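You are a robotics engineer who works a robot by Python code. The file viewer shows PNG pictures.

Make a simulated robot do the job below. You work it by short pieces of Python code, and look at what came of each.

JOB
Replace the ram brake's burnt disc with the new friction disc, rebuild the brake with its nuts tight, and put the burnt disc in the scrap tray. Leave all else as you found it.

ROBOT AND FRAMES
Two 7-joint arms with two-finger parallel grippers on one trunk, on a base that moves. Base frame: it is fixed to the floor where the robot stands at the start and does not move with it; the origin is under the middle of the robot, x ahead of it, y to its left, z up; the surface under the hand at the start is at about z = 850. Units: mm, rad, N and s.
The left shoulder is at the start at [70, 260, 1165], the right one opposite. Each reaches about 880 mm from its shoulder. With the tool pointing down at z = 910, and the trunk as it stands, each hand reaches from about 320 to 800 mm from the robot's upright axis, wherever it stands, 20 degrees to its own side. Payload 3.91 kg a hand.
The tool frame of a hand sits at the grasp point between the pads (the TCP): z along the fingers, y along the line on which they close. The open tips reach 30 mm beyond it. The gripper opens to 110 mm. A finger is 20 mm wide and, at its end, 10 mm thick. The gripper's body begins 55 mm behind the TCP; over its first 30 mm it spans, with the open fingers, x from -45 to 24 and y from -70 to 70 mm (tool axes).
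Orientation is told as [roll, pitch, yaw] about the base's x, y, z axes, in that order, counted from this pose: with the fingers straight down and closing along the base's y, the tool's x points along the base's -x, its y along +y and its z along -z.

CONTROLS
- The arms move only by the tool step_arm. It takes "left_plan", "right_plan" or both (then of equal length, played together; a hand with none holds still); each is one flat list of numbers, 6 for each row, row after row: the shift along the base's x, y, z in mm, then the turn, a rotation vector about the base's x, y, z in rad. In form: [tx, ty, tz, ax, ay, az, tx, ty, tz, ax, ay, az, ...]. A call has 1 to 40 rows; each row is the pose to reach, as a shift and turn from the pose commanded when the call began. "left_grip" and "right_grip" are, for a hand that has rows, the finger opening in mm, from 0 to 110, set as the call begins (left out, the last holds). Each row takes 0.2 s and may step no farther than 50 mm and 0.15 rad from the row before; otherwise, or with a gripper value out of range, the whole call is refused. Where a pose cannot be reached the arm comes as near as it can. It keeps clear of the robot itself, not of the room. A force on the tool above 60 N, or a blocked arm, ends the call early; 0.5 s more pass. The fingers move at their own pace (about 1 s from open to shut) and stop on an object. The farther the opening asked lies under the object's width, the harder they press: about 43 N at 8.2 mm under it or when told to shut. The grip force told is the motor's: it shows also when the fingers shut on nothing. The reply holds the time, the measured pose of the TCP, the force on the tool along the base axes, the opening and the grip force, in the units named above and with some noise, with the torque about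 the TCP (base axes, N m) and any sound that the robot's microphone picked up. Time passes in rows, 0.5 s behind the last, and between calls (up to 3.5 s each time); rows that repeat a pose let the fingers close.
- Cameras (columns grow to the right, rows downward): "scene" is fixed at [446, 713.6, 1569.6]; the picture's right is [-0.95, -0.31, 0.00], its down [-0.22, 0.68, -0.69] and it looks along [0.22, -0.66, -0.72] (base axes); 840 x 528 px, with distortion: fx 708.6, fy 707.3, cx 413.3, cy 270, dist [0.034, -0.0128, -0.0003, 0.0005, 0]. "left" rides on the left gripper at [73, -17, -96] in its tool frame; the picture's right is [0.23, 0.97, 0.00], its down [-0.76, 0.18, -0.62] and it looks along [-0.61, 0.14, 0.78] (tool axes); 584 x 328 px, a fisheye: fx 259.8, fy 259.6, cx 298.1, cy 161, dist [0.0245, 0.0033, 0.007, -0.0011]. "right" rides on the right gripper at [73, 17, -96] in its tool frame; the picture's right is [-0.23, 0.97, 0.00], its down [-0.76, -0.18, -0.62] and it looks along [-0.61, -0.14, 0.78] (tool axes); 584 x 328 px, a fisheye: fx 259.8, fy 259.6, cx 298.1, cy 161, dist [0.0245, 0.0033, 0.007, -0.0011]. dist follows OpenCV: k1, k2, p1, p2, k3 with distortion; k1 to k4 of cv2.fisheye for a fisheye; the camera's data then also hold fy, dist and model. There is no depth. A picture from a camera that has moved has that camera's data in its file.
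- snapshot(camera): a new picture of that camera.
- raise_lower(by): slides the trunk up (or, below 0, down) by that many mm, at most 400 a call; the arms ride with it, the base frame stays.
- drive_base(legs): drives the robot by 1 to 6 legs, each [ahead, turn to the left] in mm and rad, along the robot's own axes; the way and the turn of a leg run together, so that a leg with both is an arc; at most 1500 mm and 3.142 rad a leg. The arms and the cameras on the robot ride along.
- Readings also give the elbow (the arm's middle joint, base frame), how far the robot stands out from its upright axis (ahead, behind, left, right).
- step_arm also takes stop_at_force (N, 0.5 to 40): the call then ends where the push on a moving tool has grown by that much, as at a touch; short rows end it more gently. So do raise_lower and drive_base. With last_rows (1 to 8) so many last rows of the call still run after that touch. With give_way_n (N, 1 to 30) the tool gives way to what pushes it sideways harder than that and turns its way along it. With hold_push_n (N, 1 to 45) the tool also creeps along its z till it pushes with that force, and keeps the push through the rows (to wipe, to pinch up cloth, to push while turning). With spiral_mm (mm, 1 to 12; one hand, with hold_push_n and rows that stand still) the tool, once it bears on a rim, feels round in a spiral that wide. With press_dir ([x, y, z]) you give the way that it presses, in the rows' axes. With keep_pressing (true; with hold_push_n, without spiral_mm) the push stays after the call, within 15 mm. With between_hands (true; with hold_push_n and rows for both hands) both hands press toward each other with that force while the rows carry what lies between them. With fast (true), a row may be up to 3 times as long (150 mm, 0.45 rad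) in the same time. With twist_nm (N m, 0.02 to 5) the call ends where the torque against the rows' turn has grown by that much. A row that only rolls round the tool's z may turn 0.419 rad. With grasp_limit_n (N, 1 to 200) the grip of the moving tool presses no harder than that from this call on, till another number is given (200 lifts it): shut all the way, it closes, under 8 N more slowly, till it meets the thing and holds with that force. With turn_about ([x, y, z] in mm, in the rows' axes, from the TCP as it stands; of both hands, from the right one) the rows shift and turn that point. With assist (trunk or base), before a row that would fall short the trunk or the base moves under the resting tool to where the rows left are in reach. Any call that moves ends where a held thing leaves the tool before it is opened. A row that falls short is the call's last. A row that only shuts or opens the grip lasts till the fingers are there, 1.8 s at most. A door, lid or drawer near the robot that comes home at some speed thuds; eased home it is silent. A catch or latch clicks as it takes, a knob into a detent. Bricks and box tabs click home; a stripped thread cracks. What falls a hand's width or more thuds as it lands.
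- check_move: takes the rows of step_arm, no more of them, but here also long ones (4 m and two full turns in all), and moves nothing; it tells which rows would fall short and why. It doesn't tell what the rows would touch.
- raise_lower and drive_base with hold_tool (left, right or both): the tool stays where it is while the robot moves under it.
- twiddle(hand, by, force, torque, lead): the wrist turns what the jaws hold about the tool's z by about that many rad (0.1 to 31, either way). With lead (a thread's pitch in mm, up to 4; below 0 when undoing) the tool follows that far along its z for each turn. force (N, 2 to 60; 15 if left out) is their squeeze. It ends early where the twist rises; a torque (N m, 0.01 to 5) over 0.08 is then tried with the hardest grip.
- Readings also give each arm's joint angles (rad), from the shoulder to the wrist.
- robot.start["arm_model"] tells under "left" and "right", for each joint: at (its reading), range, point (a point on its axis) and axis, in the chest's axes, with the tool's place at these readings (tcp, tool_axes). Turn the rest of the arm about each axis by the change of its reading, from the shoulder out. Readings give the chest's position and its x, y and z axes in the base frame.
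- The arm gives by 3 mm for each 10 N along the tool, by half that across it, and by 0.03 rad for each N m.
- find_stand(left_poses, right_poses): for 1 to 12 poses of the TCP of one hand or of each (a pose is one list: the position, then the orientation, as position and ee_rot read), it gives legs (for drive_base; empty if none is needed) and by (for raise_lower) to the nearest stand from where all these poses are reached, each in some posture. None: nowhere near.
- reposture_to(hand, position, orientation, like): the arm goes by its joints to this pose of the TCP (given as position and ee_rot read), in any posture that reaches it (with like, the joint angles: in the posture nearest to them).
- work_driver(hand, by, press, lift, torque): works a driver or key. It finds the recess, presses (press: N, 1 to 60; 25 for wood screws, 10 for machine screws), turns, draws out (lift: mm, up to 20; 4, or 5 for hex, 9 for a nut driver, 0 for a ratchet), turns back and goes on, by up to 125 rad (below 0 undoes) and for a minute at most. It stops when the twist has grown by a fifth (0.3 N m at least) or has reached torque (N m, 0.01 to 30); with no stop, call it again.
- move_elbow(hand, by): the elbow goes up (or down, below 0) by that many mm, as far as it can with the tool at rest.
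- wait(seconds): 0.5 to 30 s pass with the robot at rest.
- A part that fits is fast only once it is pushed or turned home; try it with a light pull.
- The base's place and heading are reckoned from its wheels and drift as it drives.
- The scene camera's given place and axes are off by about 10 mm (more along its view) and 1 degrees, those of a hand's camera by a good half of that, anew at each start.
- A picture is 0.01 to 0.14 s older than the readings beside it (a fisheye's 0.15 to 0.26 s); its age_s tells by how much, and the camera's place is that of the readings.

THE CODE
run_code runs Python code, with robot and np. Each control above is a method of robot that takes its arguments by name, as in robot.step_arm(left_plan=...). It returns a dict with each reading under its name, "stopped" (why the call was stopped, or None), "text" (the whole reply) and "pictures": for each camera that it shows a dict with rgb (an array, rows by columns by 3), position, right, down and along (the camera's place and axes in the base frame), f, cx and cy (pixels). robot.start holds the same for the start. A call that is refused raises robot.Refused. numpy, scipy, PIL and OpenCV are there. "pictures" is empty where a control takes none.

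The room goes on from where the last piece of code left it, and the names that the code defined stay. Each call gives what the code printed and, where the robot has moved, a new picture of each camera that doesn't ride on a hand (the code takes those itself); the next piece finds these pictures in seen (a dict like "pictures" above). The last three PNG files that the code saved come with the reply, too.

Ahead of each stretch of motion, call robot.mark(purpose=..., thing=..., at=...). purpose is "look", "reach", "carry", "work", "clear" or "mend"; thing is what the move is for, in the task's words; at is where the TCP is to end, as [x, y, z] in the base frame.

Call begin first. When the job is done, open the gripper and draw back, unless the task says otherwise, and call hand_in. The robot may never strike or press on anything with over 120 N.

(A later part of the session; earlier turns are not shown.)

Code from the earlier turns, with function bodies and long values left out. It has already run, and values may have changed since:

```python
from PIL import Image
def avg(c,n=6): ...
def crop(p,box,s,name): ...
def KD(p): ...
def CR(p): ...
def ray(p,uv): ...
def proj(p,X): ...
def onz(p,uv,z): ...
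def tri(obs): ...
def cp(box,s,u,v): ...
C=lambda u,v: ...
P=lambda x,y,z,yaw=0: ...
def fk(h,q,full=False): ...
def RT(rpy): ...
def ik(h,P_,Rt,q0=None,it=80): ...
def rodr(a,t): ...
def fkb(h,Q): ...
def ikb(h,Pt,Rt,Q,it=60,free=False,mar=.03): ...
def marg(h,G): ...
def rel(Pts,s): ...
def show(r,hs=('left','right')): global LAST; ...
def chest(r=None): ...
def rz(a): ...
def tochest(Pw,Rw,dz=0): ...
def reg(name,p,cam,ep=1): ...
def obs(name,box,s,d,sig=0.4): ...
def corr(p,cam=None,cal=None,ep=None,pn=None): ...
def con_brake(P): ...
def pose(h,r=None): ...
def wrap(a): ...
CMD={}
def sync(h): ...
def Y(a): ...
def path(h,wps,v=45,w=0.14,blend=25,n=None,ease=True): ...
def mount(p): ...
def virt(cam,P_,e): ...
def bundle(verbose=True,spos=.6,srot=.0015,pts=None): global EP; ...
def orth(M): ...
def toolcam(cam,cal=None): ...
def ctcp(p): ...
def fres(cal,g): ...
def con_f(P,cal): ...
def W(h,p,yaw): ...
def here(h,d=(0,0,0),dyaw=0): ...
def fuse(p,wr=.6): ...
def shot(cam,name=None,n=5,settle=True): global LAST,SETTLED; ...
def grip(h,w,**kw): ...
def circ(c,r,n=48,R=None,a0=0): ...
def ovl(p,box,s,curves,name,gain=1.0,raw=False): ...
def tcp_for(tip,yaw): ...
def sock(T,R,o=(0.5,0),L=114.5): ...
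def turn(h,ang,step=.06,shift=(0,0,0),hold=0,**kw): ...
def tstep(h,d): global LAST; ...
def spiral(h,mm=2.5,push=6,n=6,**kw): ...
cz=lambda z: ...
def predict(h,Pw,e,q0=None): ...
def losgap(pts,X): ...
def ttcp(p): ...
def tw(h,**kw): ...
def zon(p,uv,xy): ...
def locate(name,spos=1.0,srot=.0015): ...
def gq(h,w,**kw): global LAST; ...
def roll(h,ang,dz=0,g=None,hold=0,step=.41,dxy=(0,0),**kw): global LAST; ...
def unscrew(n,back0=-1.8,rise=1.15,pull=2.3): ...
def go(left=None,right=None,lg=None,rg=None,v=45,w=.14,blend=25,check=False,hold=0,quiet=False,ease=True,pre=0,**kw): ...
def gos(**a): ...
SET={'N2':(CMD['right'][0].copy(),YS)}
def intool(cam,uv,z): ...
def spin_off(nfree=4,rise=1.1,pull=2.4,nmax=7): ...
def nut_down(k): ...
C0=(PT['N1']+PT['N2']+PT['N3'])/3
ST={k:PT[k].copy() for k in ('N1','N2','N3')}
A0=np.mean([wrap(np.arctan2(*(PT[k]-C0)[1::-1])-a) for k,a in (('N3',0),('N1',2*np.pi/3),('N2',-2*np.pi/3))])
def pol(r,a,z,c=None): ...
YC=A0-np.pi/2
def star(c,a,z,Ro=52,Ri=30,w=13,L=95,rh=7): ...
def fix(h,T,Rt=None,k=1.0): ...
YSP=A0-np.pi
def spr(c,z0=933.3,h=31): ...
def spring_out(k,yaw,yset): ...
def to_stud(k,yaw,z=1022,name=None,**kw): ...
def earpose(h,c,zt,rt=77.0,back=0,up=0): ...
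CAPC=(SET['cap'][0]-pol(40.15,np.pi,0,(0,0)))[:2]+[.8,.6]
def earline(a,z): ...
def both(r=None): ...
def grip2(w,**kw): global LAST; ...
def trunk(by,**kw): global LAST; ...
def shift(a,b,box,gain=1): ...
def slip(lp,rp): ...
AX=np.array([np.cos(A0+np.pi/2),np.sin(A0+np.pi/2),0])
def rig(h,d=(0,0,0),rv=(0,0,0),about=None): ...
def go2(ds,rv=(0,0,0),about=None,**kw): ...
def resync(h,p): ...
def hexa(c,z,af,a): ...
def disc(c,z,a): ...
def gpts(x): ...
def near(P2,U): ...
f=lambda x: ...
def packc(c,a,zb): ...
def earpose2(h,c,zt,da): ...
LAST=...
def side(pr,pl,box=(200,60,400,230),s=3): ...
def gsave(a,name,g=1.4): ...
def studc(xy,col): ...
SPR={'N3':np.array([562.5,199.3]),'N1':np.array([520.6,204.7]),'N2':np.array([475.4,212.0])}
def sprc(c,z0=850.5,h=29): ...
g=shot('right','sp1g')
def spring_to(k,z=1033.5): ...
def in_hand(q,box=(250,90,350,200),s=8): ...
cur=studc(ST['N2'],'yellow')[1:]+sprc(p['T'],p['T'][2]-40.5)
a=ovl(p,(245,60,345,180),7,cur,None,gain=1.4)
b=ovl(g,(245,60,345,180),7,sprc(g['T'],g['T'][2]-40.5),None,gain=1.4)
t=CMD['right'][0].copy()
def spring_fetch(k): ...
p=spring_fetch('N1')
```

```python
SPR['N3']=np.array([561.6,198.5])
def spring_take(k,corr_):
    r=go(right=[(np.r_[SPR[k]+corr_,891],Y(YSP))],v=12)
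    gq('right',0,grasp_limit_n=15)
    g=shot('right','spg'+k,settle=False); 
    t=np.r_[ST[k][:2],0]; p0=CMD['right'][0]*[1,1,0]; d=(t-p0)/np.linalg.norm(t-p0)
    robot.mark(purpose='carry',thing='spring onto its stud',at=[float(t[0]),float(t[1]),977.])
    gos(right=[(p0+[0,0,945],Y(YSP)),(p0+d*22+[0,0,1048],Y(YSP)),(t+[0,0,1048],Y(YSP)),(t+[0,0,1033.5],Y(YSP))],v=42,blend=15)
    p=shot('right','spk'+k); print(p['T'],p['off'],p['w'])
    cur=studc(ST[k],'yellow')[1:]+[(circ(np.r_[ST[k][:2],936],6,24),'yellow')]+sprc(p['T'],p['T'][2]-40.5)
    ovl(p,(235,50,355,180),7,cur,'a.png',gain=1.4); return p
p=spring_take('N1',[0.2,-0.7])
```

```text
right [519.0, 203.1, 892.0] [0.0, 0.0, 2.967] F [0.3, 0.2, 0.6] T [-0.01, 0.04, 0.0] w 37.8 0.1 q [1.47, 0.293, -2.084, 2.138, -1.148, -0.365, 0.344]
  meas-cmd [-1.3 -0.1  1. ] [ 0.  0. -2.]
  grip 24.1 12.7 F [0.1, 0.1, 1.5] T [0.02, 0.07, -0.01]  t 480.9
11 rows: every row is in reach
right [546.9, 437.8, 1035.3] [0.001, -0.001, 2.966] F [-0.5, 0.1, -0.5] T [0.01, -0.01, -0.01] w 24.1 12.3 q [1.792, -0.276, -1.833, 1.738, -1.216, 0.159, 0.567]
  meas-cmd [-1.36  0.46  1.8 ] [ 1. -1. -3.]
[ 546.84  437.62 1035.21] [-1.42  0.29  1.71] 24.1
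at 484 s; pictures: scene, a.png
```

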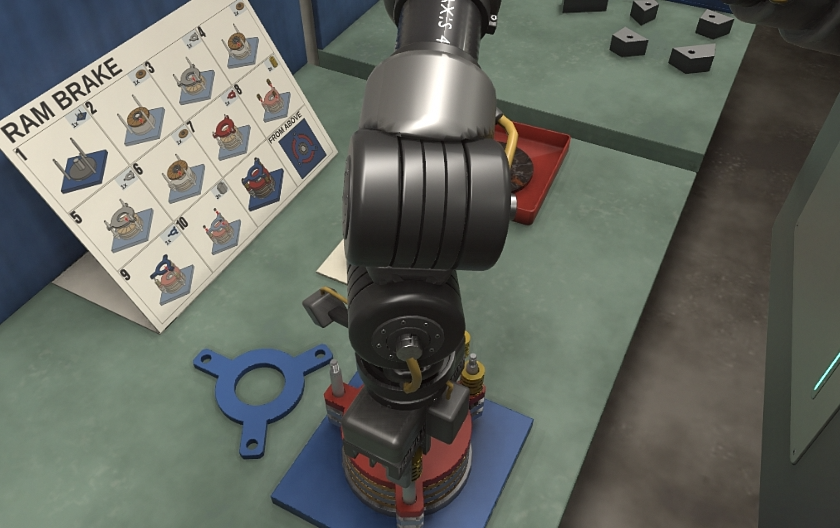

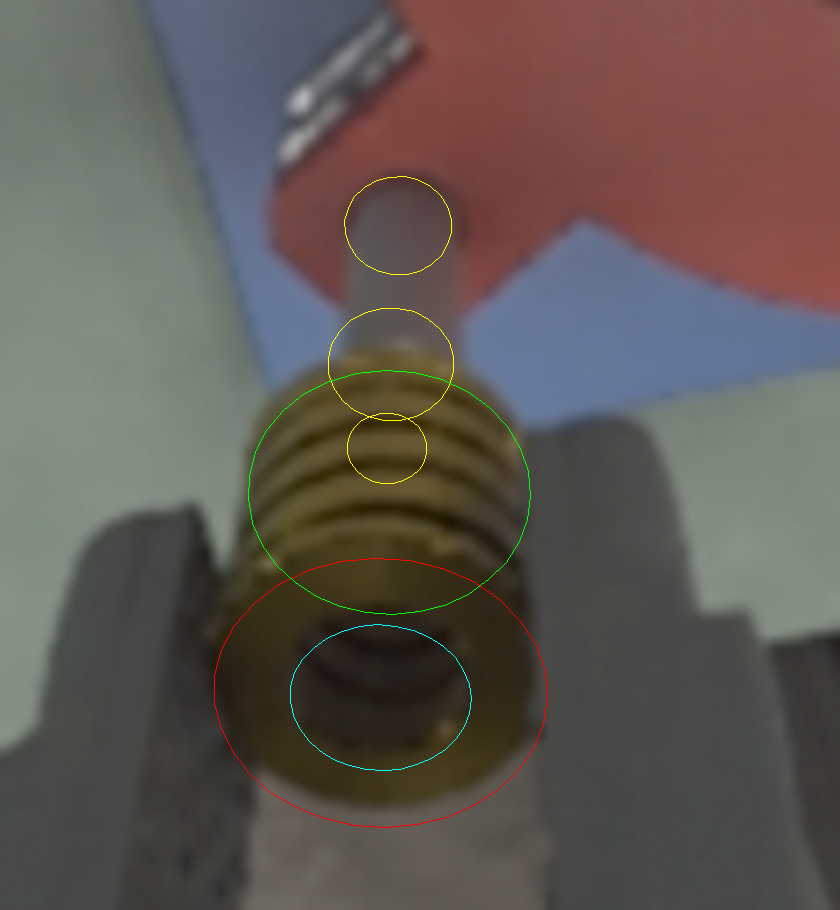

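```python
def spring_down(c,z=976.5):
    t=CMD['right'][0].copy(); t[:2]+=c
    r=go(right=[(np.r_[t[:2],1027],Y(YSP)),(np.r_[t[:2],z],Y(YSP))],v=5,blend=2,stop_at_force=8,ease=False); print(CMD['right']); return r
r=spring_down([-0.5,-1.0],977)
```

```text
right [547.4, 438.0, 978.9] [0.0, -0.001, 2.967] F [0.3, 0.9, -0.3] T [0.05, 0.0, -0.03] w 24.1 12.6 q [1.681, -0.293, -1.925, 1.689, -1.173, 0.059, 0.529]
  meas-cmd [-0.36  1.66  1.9 ] [ 0. -1. -2.]
[array([547.76, 436.34, 977.  ]), array([ 0.  ,  0.  , -3.31])]
at 487 s; pictures: scene
```

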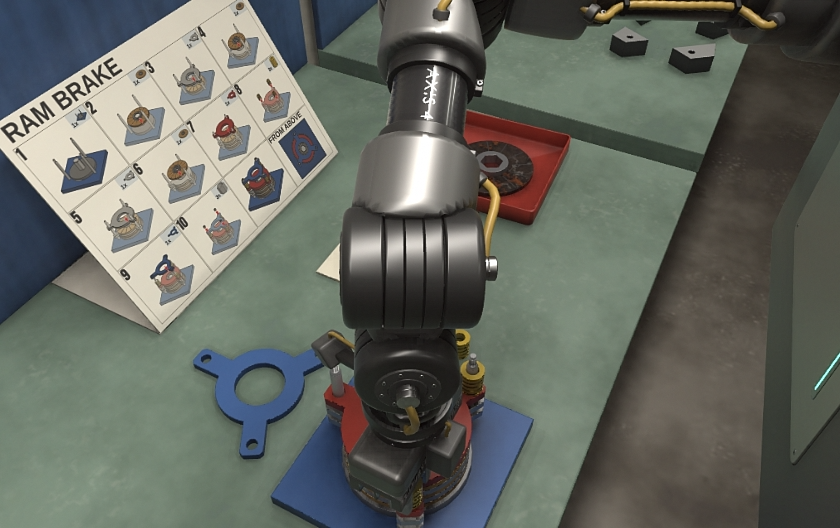

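```python
del SPR['N2']
p=spring_fetch('N3')
```

```text
grip 37.9 0.1 F [0.1, 0.2, 0.0] T [0.02, 0.01, 0.01]  t 487.4
11 rows: every row is in reach
right [559.8, 197.9, 920.4] [0.0, -0.001, 2.967] F [0.3, -0.5, 0.1] T [0.0, 0.01, -0.02] w 37.9 0.0 q [1.585, 0.321, -2.075, 2.086, -1.119, -0.225, 0.262]
  meas-cmd [-1.8 -0.6  2.4] [ 0. -1. -2.]
[558.93 197.34 920.49] [-2.67 -1.16  2.49]
at 491 s; pictures: scene, a.png
```

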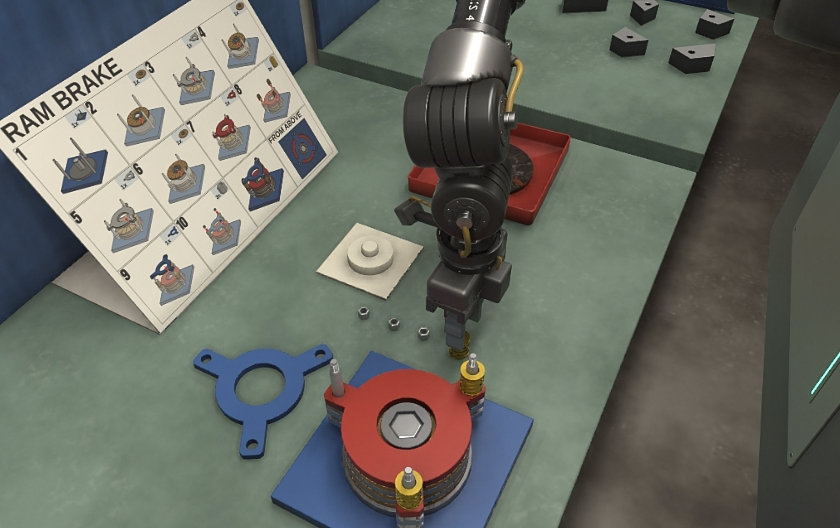

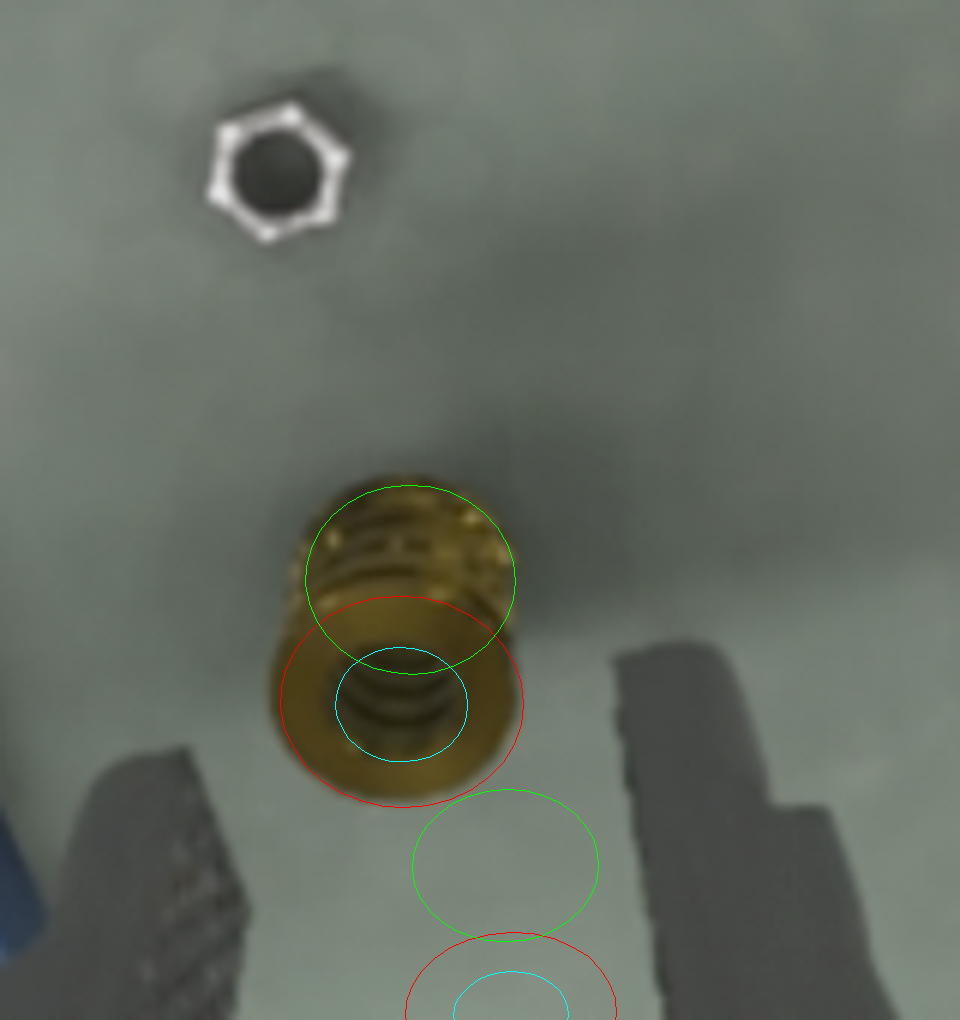

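```python
CMD['right'][0]+=[-1.3,0,1.9]
SPR['N3']=np.array([562.3,199.0])
nutpic=p
p=spring_take('N3',[0.5,0.3])
```

```text
right [563.2, 199.2, 891.9] [0.0, -0.001, 2.967] F [0.2, 0.4, 0.4] T [-0.03, 0.01, -0.02] w 37.9 0.1 q [1.52, 0.311, -2.093, 2.007, -1.091, -0.26, 0.197]
  meas-cmd [ 0.4 -0.1  0.9] [ 0. -1. -2.]
  grip 23.8 12.4 F [0.0, 0.0, 1.3] T [-0.02, 0.02, -0.04]  t 493.3
10 rows: every row is in reach
right [658.6, 347.4, 1034.2] [0.0, -0.005, 2.966] F [0.7, 0.1, -0.8] T [0.02, -0.02, 0.01] w 23.8 12.5 q [1.799, -0.049, -1.923, 1.581, -1.204, 0.229, 0.185]
  meas-cmd [ 4.04 -0.97  0.7 ] [ 0. -5. -3.]
[ 657.71  348.44 1034.18] [3.15 0.07 0.68] 23.8
at 496 s; pictures: scene, a.png
```

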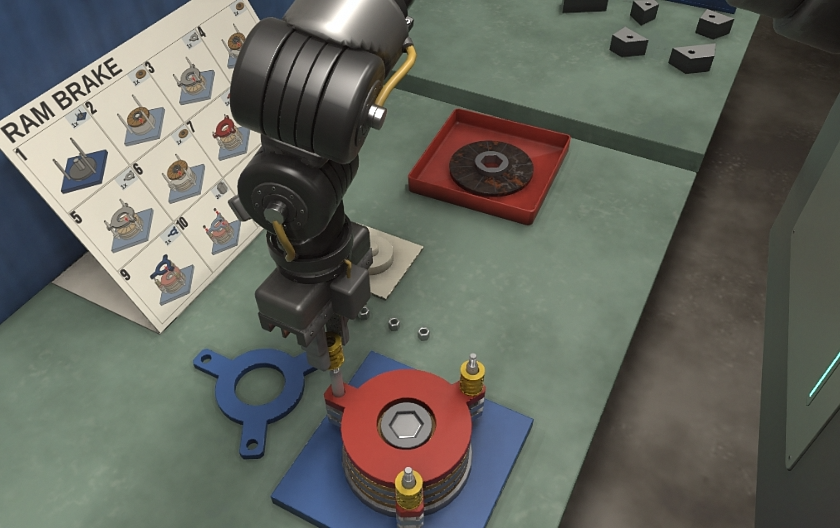

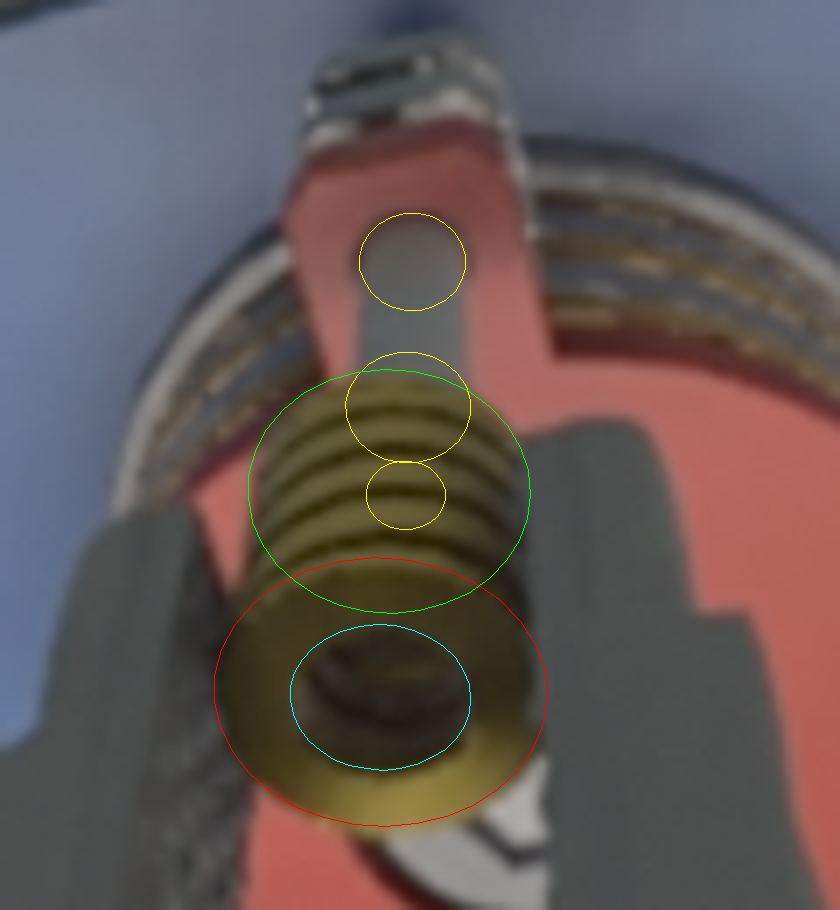

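```python
r=spring_down([-1.2,-0.2],977)
```

```text
STOPPED: stopped in row 12 (right hand): the force on the tool changed by as much as was asked; the commanded pose now lies on the row's line, as far along as the tool got
right [654.4, 348.2, 978.9] [-0.002, -0.003, 2.966] F [2.8, -0.1, 0.7] T [0.01, -0.01, 0.02] w 23.8 12.8 q [1.691, -0.07, -1.995, 1.545, -1.14, 0.133, 0.171]
[array([653.36, 348.17, 978.85]), array([ 0.  ,  0.  , -3.31])]
at 500 s; pictures: scene
```

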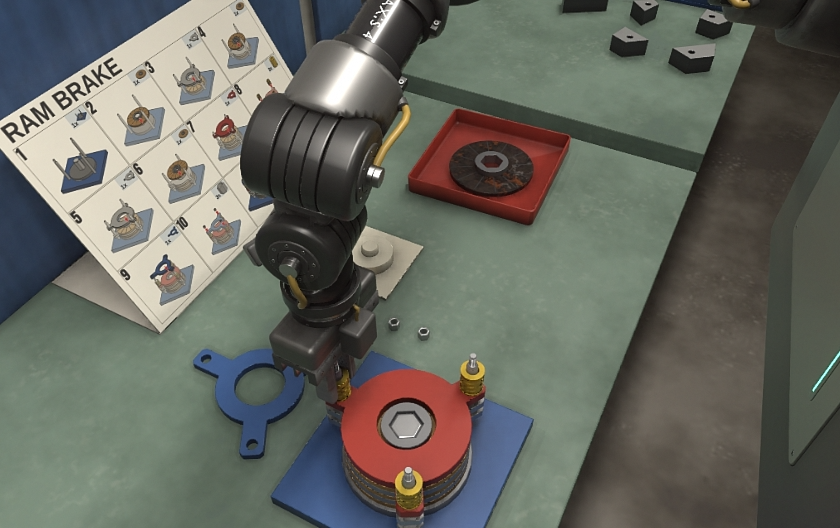

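```python
robot.mark(purpose='clear',thing='spring',at=[654,348,1030])
gq('right',42)
cp_=SET['cap'][0]
robot.mark(purpose='reach',thing='cap',at=[float(a) for a in cp_])
p0=CMD['right'][0]*[1,1,0]; t=cp_*[1,1,0]
gos(right=[(p0+[0,0,1036],Y(YSP)),(t+[0,0,1030],Y(YC-0.25)),(t+[0,0,1000],Y(YC)),(t+[0,0,912],Y(YC))],v=40,blend=14)
p=shot('right','cph'); print(p['T'],p['off'])
cur=[(x,'yellow') for x in star(CAPC,A0,860.5,52,30,12,95,6.5)]
ovl(p,(150,0,480,280),3.5,cur,'a.png',gain=1.3)
```

```text
grip 42.1 0.0 F [-0.5, 0.4, -0.4] T [0.04, 0.01, -0.04]  t 500.3
17 rows: every row is in reach
right [733.1, 328.2, 914.2] [0.002, -0.002, -1.743] F [-0.2, -0.5, -0.8] T [0.02, -0.04, -0.02] w 42.1 0.0 q [1.585, -0.155, -2.206, 1.112, -0.993, 0.278, -1.672]
  meas-cmd [1.   0.11 2.2 ] [ 2. -2.  0.]
[733.36 327.88 913.29] [ 1.26 -0.2   1.29]
at 505 s; pictures: scene, a.png
```

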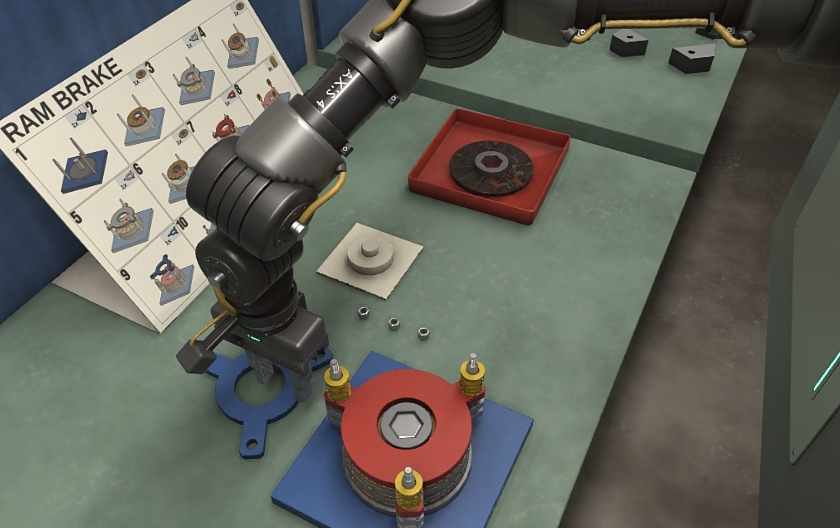

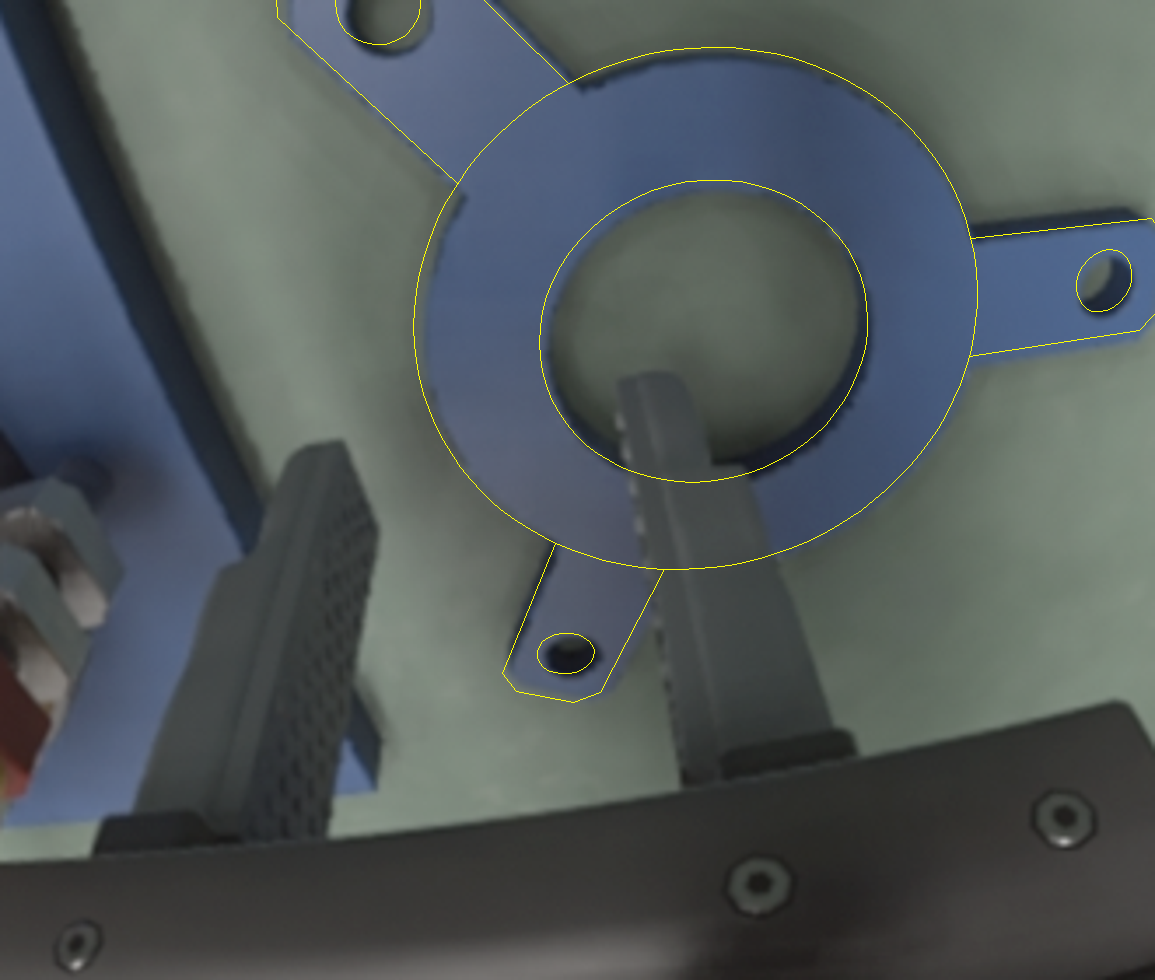

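```python
r=go(right=[(np.array([732.2,327.8,880.4]),Y(YC))],v=5,stop_at_force=6)
gq('right',0,grasp_limit_n=200)
p=shot('right','cpg'); print(p['T'],p['off'],LAST['right_force'],LAST['right_ft_torque'])
cur=[(x,'yellow') for x in star(CAPC+[0.6,-0.5],A0,859.5,52,30,12,95,6.5)]
ovl(p,(120,0,520,300),3,cur,'a.png',gain=1.3)
```

```text
right [732.1, 327.9, 879.7] [0.002, 0.0, -1.743] F [-1.0, 1.6, 2.1] T [0.03, 0.03, 0.02] w 42.1 0.3 q [1.499, -0.168, -2.204, 1.028, -0.99, 0.243, -1.728]
  meas-cmd [-0.1  0.1 -0.7] [2. 0. 0.]
  grip 21.5 42.6 F [0.9, -0.1, 0.1] T [0.25, -0.12, 0.0]  t 507.4
[732.54 326.54 879.81] [ 0.34 -1.26 -0.59] [1.4, 0.0, 2.4] [0.29, 0.21, 0.09]
at 508 s; pictures: scene, a.png
```

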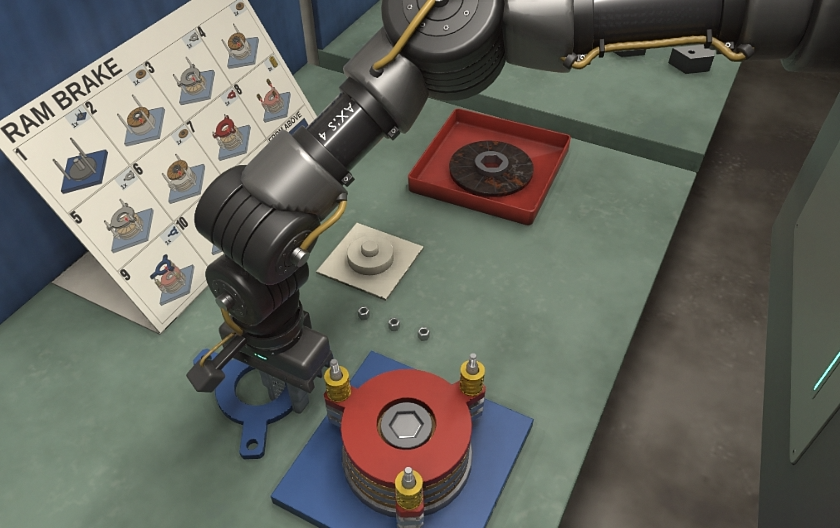

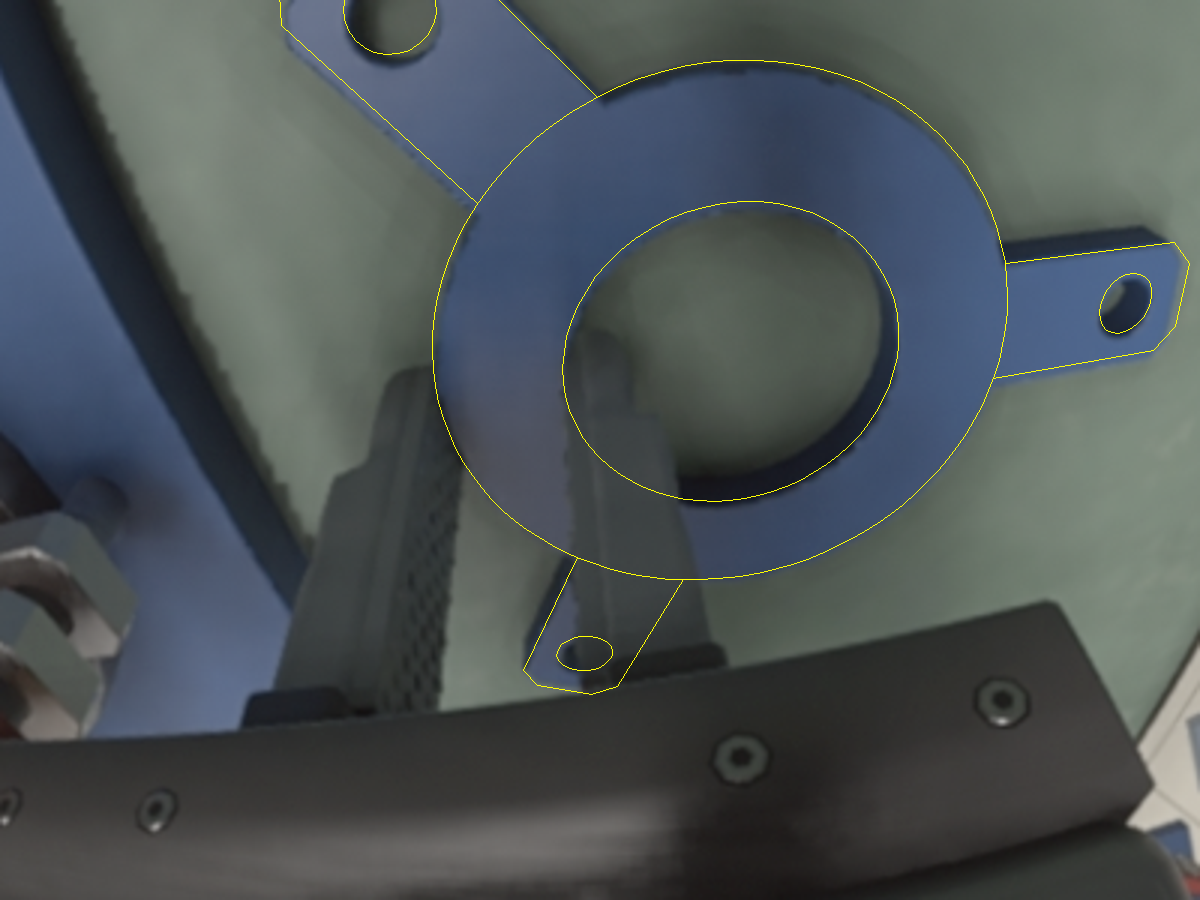

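```python
cpg=p
rel=np.array([40.7,-5.7])
t=np.r_[C0[:2]-rel,0]; p0=CMD['right'][0]*[1,1,0]
robot.mark(purpose='carry',thing='cap onto the studs',at=[float(t[0]),float(t[1]),995.])
gos(right=[(p0+[0,0,1030],Y(YC)),(p0*.8+t*.2+[0,0,1040],Y(YC)),(t+[0,0,1040],Y(YC)),(t+[0,0,1026],Y(YC))],v=32,blend=12)
p=shot('right','cpk'); print(p['T'],p['off'],LAST['right_force'],LAST['right_ft_torque'])
T=p['T']
cur=[(x,'yellow') for x in star(T[:2]+rel,A0,T[2]-20.3,52,30,12,95,6.5)]+sum([studc(ST[k],'lime')[1:] for k in ST],[])
ovl(p,(120,0,520,300),3,cur,'a.png',gain=1.3)
pl_=shot('left','cpkl')
ovl(pl_,(150,30,420,230),4.5,cur,'b.png',gain=1.3)
s=shot('scene','cpks')
ovl(s,(300,310,520,520),5,cur,'c.png',gain=1.2)
```

```text
13 rows: every row is in reach
right [536.8, 369.4, 1022.9] [-0.01, -0.002, -1.745] F [-0.9, -0.6, -6.3] T [0.04, 0.23, -0.02] w 21.5 43.0 q [1.782, -0.117, -1.874, 1.974, -1.185, 0.075, -0.946]
  meas-cmd [ 1.67  1.53 -3.1 ] [-10.  -2.  -2.]
[ 536.32  368.91 1022.66] [ 1.19  1.04 -3.34] [0.3, 0.0, -6.0] [0.01, 0.28, 0.02]
at 511 s; pictures: scene, a.png, b.png, c.png
```

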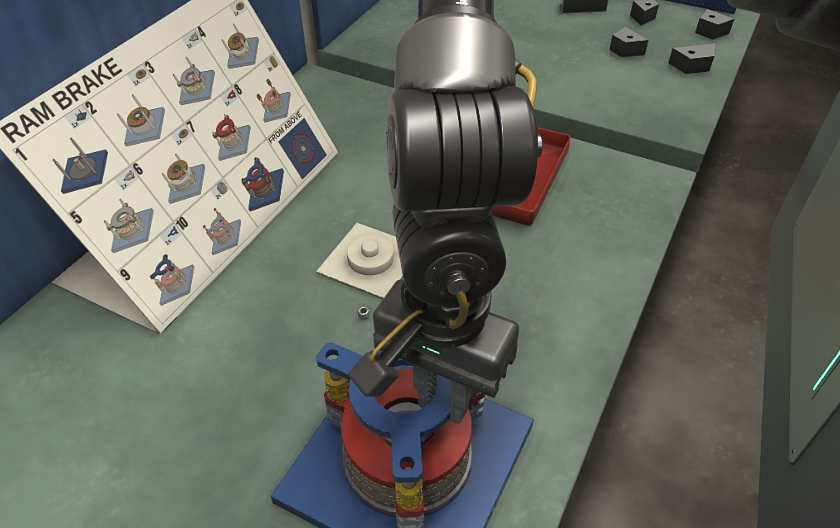

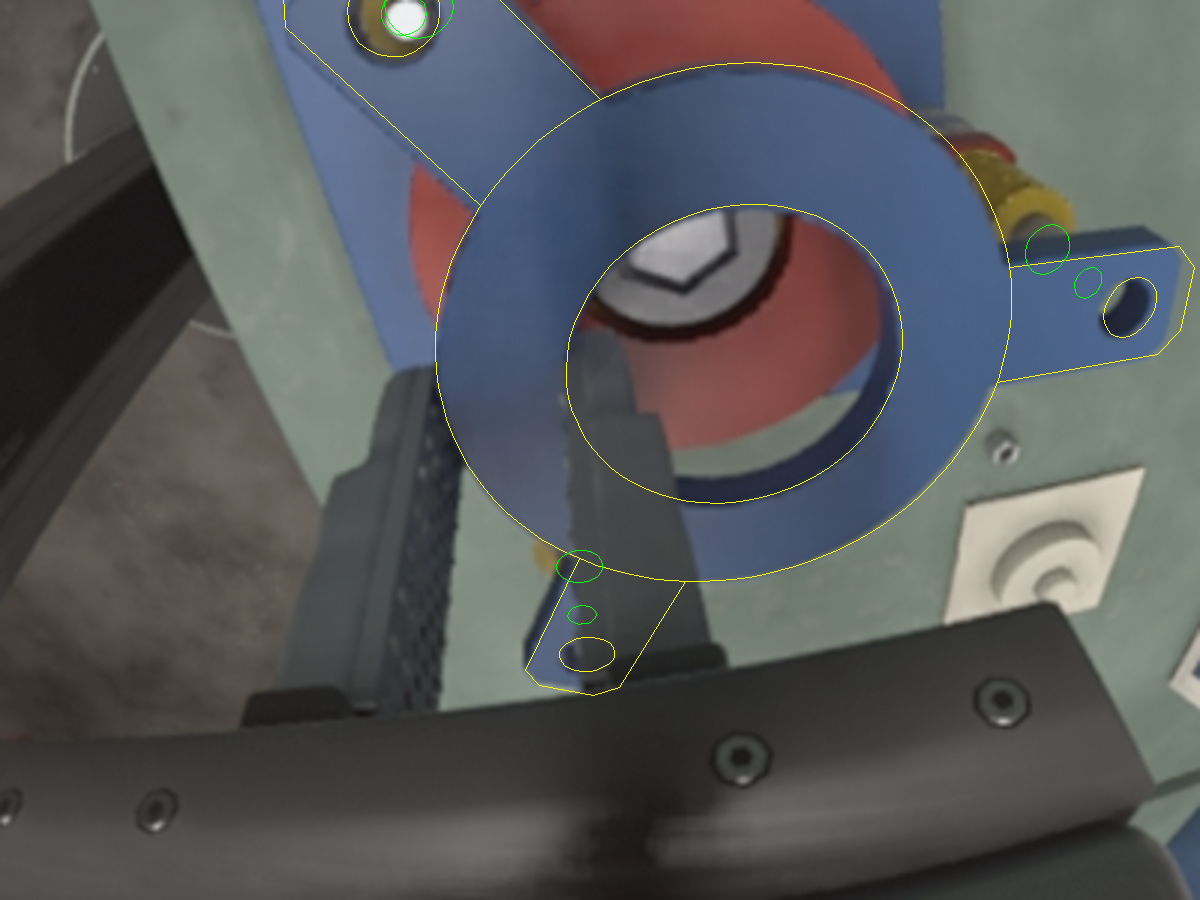

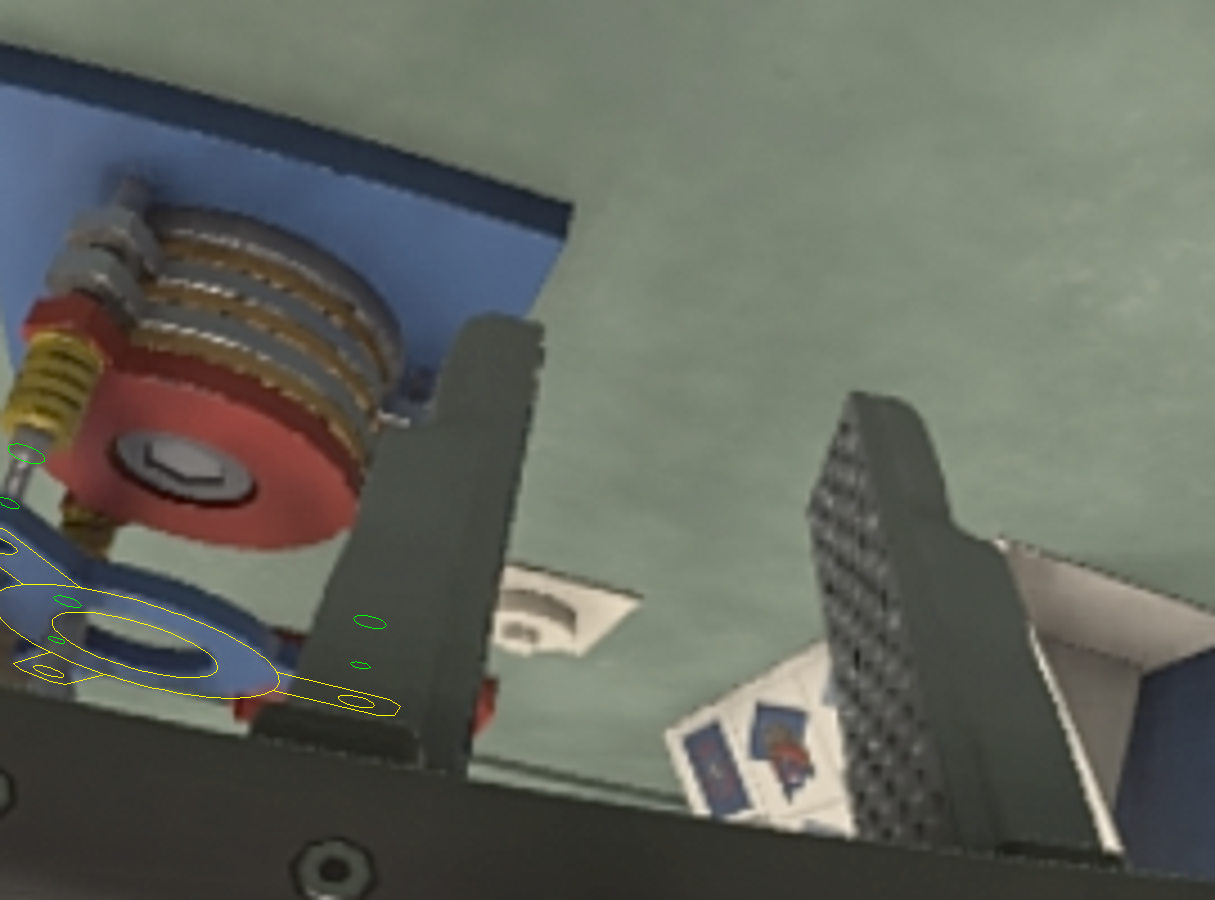

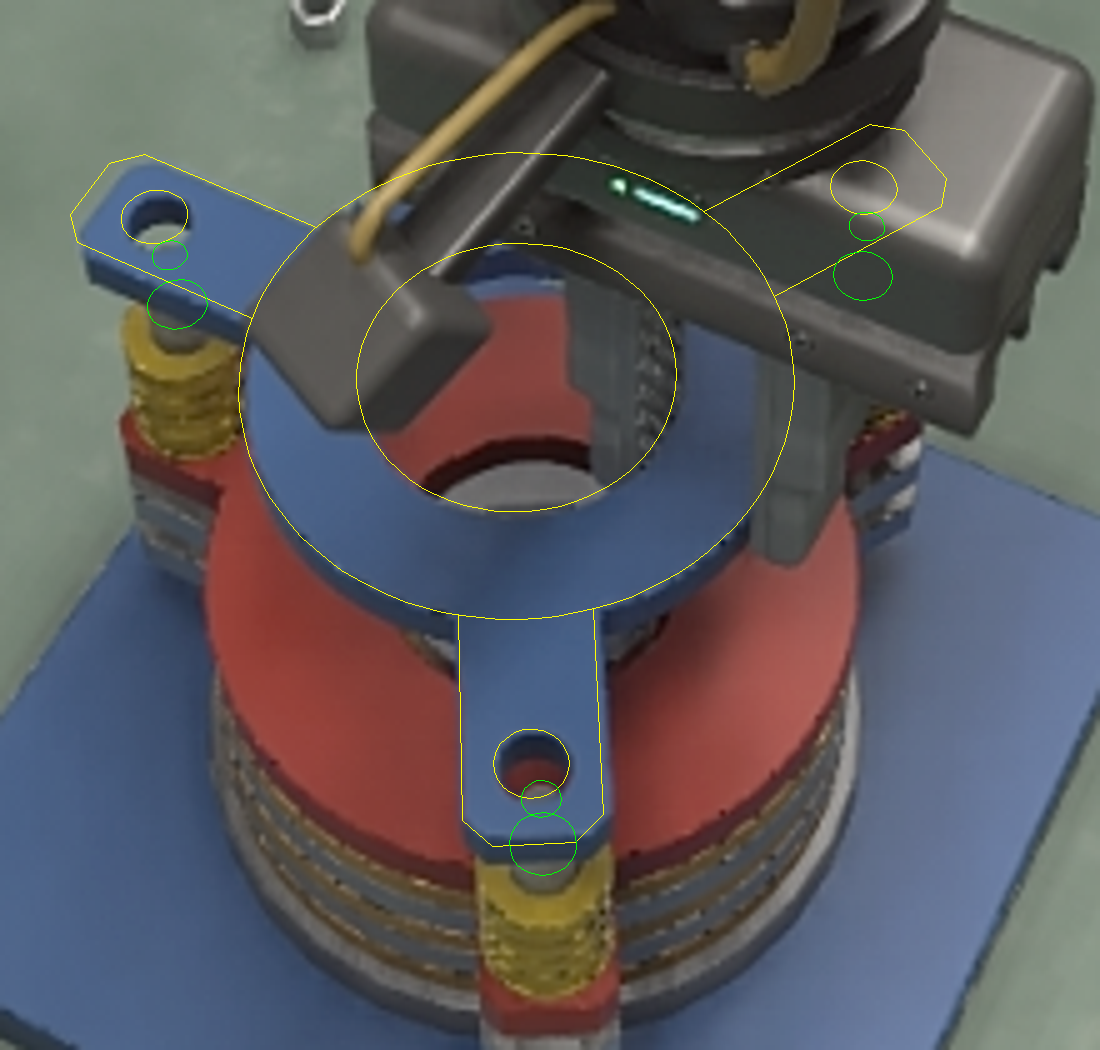

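```python
w1=rig('right',(-0.6,-0.9,-3),-0.008*AX); w2=rig('right',(-0.6,-0.9,-30.5),-0.008*AX)
r=go(right=[w1,w2],v=3,blend=1,stop_at_force=8,ease=False); print(CMD['right'])
p=shot('right','cpl'); print(p['T'],p['off'],LAST['right_force'],LAST['right_ft_torque'])
s=shot('scene','cpls')
cur=[(x,'yellow') for x in star(C0,A0,974.8,52,30,12,93,6.5)]
ovl(s,(300,310,520,520),5,cur,'c.png',gain=1.2)
```

```text
right [535.1, 367.3, 995.1] [0.003, -0.002, -1.745] F [0.7, 1.2, -1.9] T [0.1, 0.33, 0.02] w 21.5 43.1 q [1.728, -0.131, -1.92, 1.957, -1.173, 0.009, -0.96]
  meas-cmd [ 0.57  0.33 -0.4 ] [-5. -2. -2.]
[array([534.53, 366.97, 995.5 ]), array([ 0.01,  0.  , -1.74])]
[535.6  367.18 994.93] [ 1.07  0.21 -0.57] [0.2, 1.6, -2.3] [0.06, 0.28, 0.01]
at 514 s; pictures: scene, c.png
```

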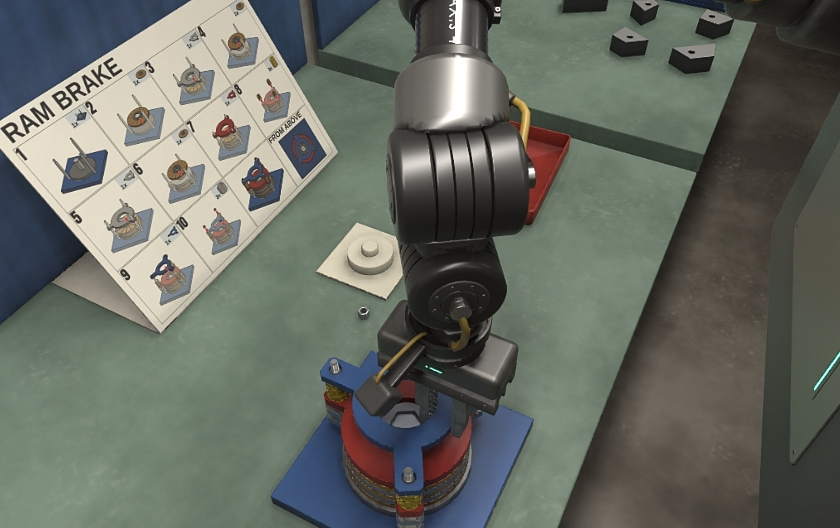

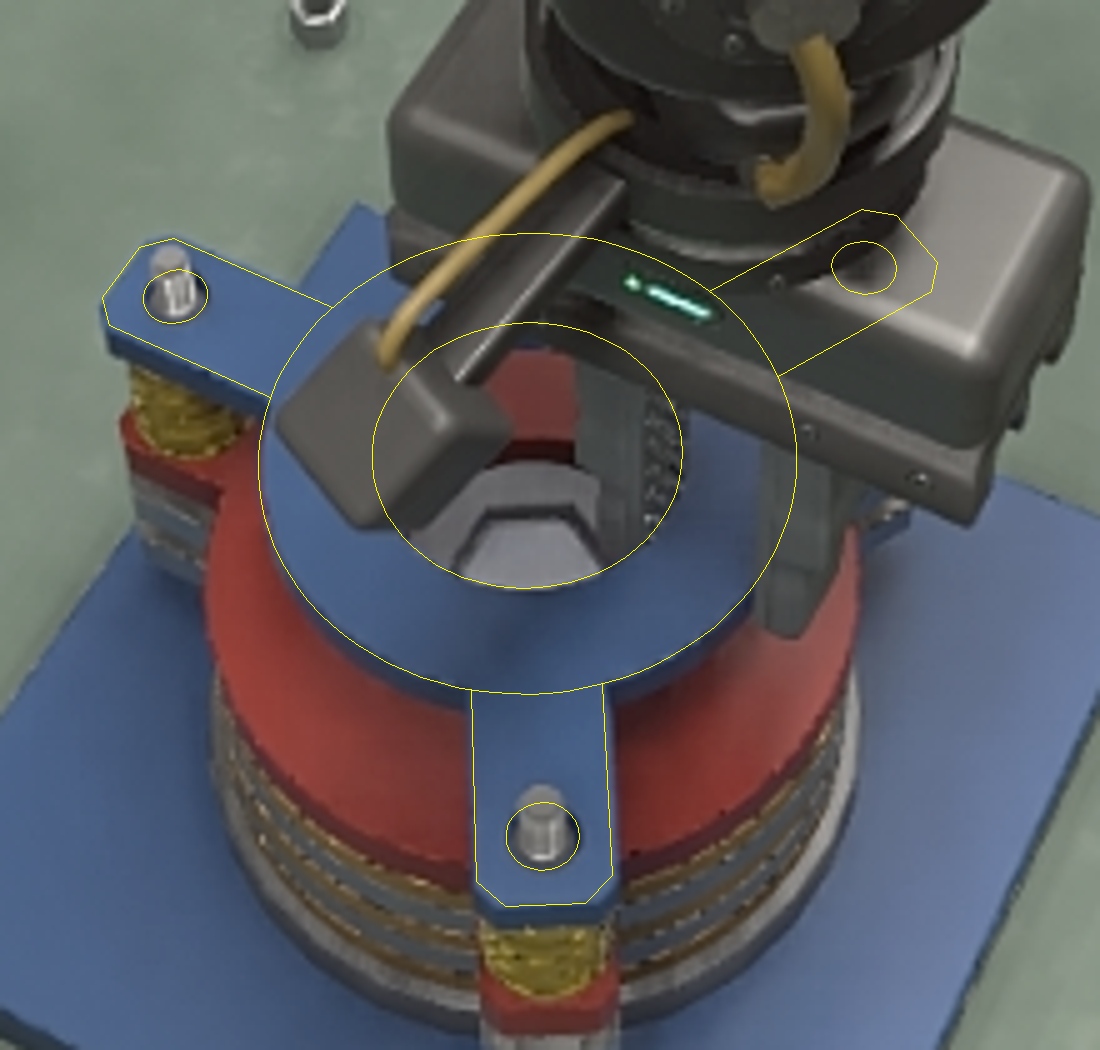

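```python
robot.mark(purpose='clear',thing='cap',at=[535,367,1030])
gq('right',40)
r=go(right=[(CMD['right'][0]*[1,1,0]+[0,0,1012],Y(YC))],v=20,ease=False,quiet=True) if False else None
NUT={'N2':np.array([610.,190]),'N3':np.array([652.,185]),'N1':np.array([694.,180])}
YN=-2.75+np.pi/3
robot.mark(purpose='reach',thing='nut',at=[610,190,882])
p0=CMD['right'][0]*[1,1,0]; t=np.r_[NUT['N2'],0]
gos(right=[(p0+[0,0,1040],Y(YC)),(p0*.15+t*.85+[0,0,1032],Y(YN)),(t+[0,0,960],Y(YN)),(t+[0,0,903],Y(YN))],v=42,blend=14)
p=shot('right','nh2'); print(p['T'],p['off'])
def nutc(c,zb,a,col='red'): return [(hexa(c,zb+12,13,a),col),(hexa(c,zb,13,a),'lime'),(circ(np.r_[c[:2],zb+12],4,20),'cyan')]
ovl(p,(180,20,440,190),4.5,sum([nutc(NUT[k],850.3,-2.75) for k in NUT],[]),'a.png',gain=1.3)
s=shot('scene'); crop(s,(290,290,540,528),4,'c.png')
```

```text
grip 40.1 0.1 F [-1.0, 0.0, 0.3] T [-0.01, 0.0, 0.02]  t 515.6
10 rows: every row is in reach
right [610.0, 191.4, 899.5] [-0.005, 0.0, -1.707] F [0.2, 0.9, 0.0] T [-0.03, 0.03, 0.0] w 40.1 0.0 q [1.555, 0.318, -2.101, 1.854, -1.058, -0.152, -1.557]
  meas-cmd [ 0.   1.4 -3.5] [-5.  0. -4.]
[610.51 191.04 899.19] [ 0.51  1.04 -3.81]
at 519 s; pictures: scene, a.png, c.png
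```

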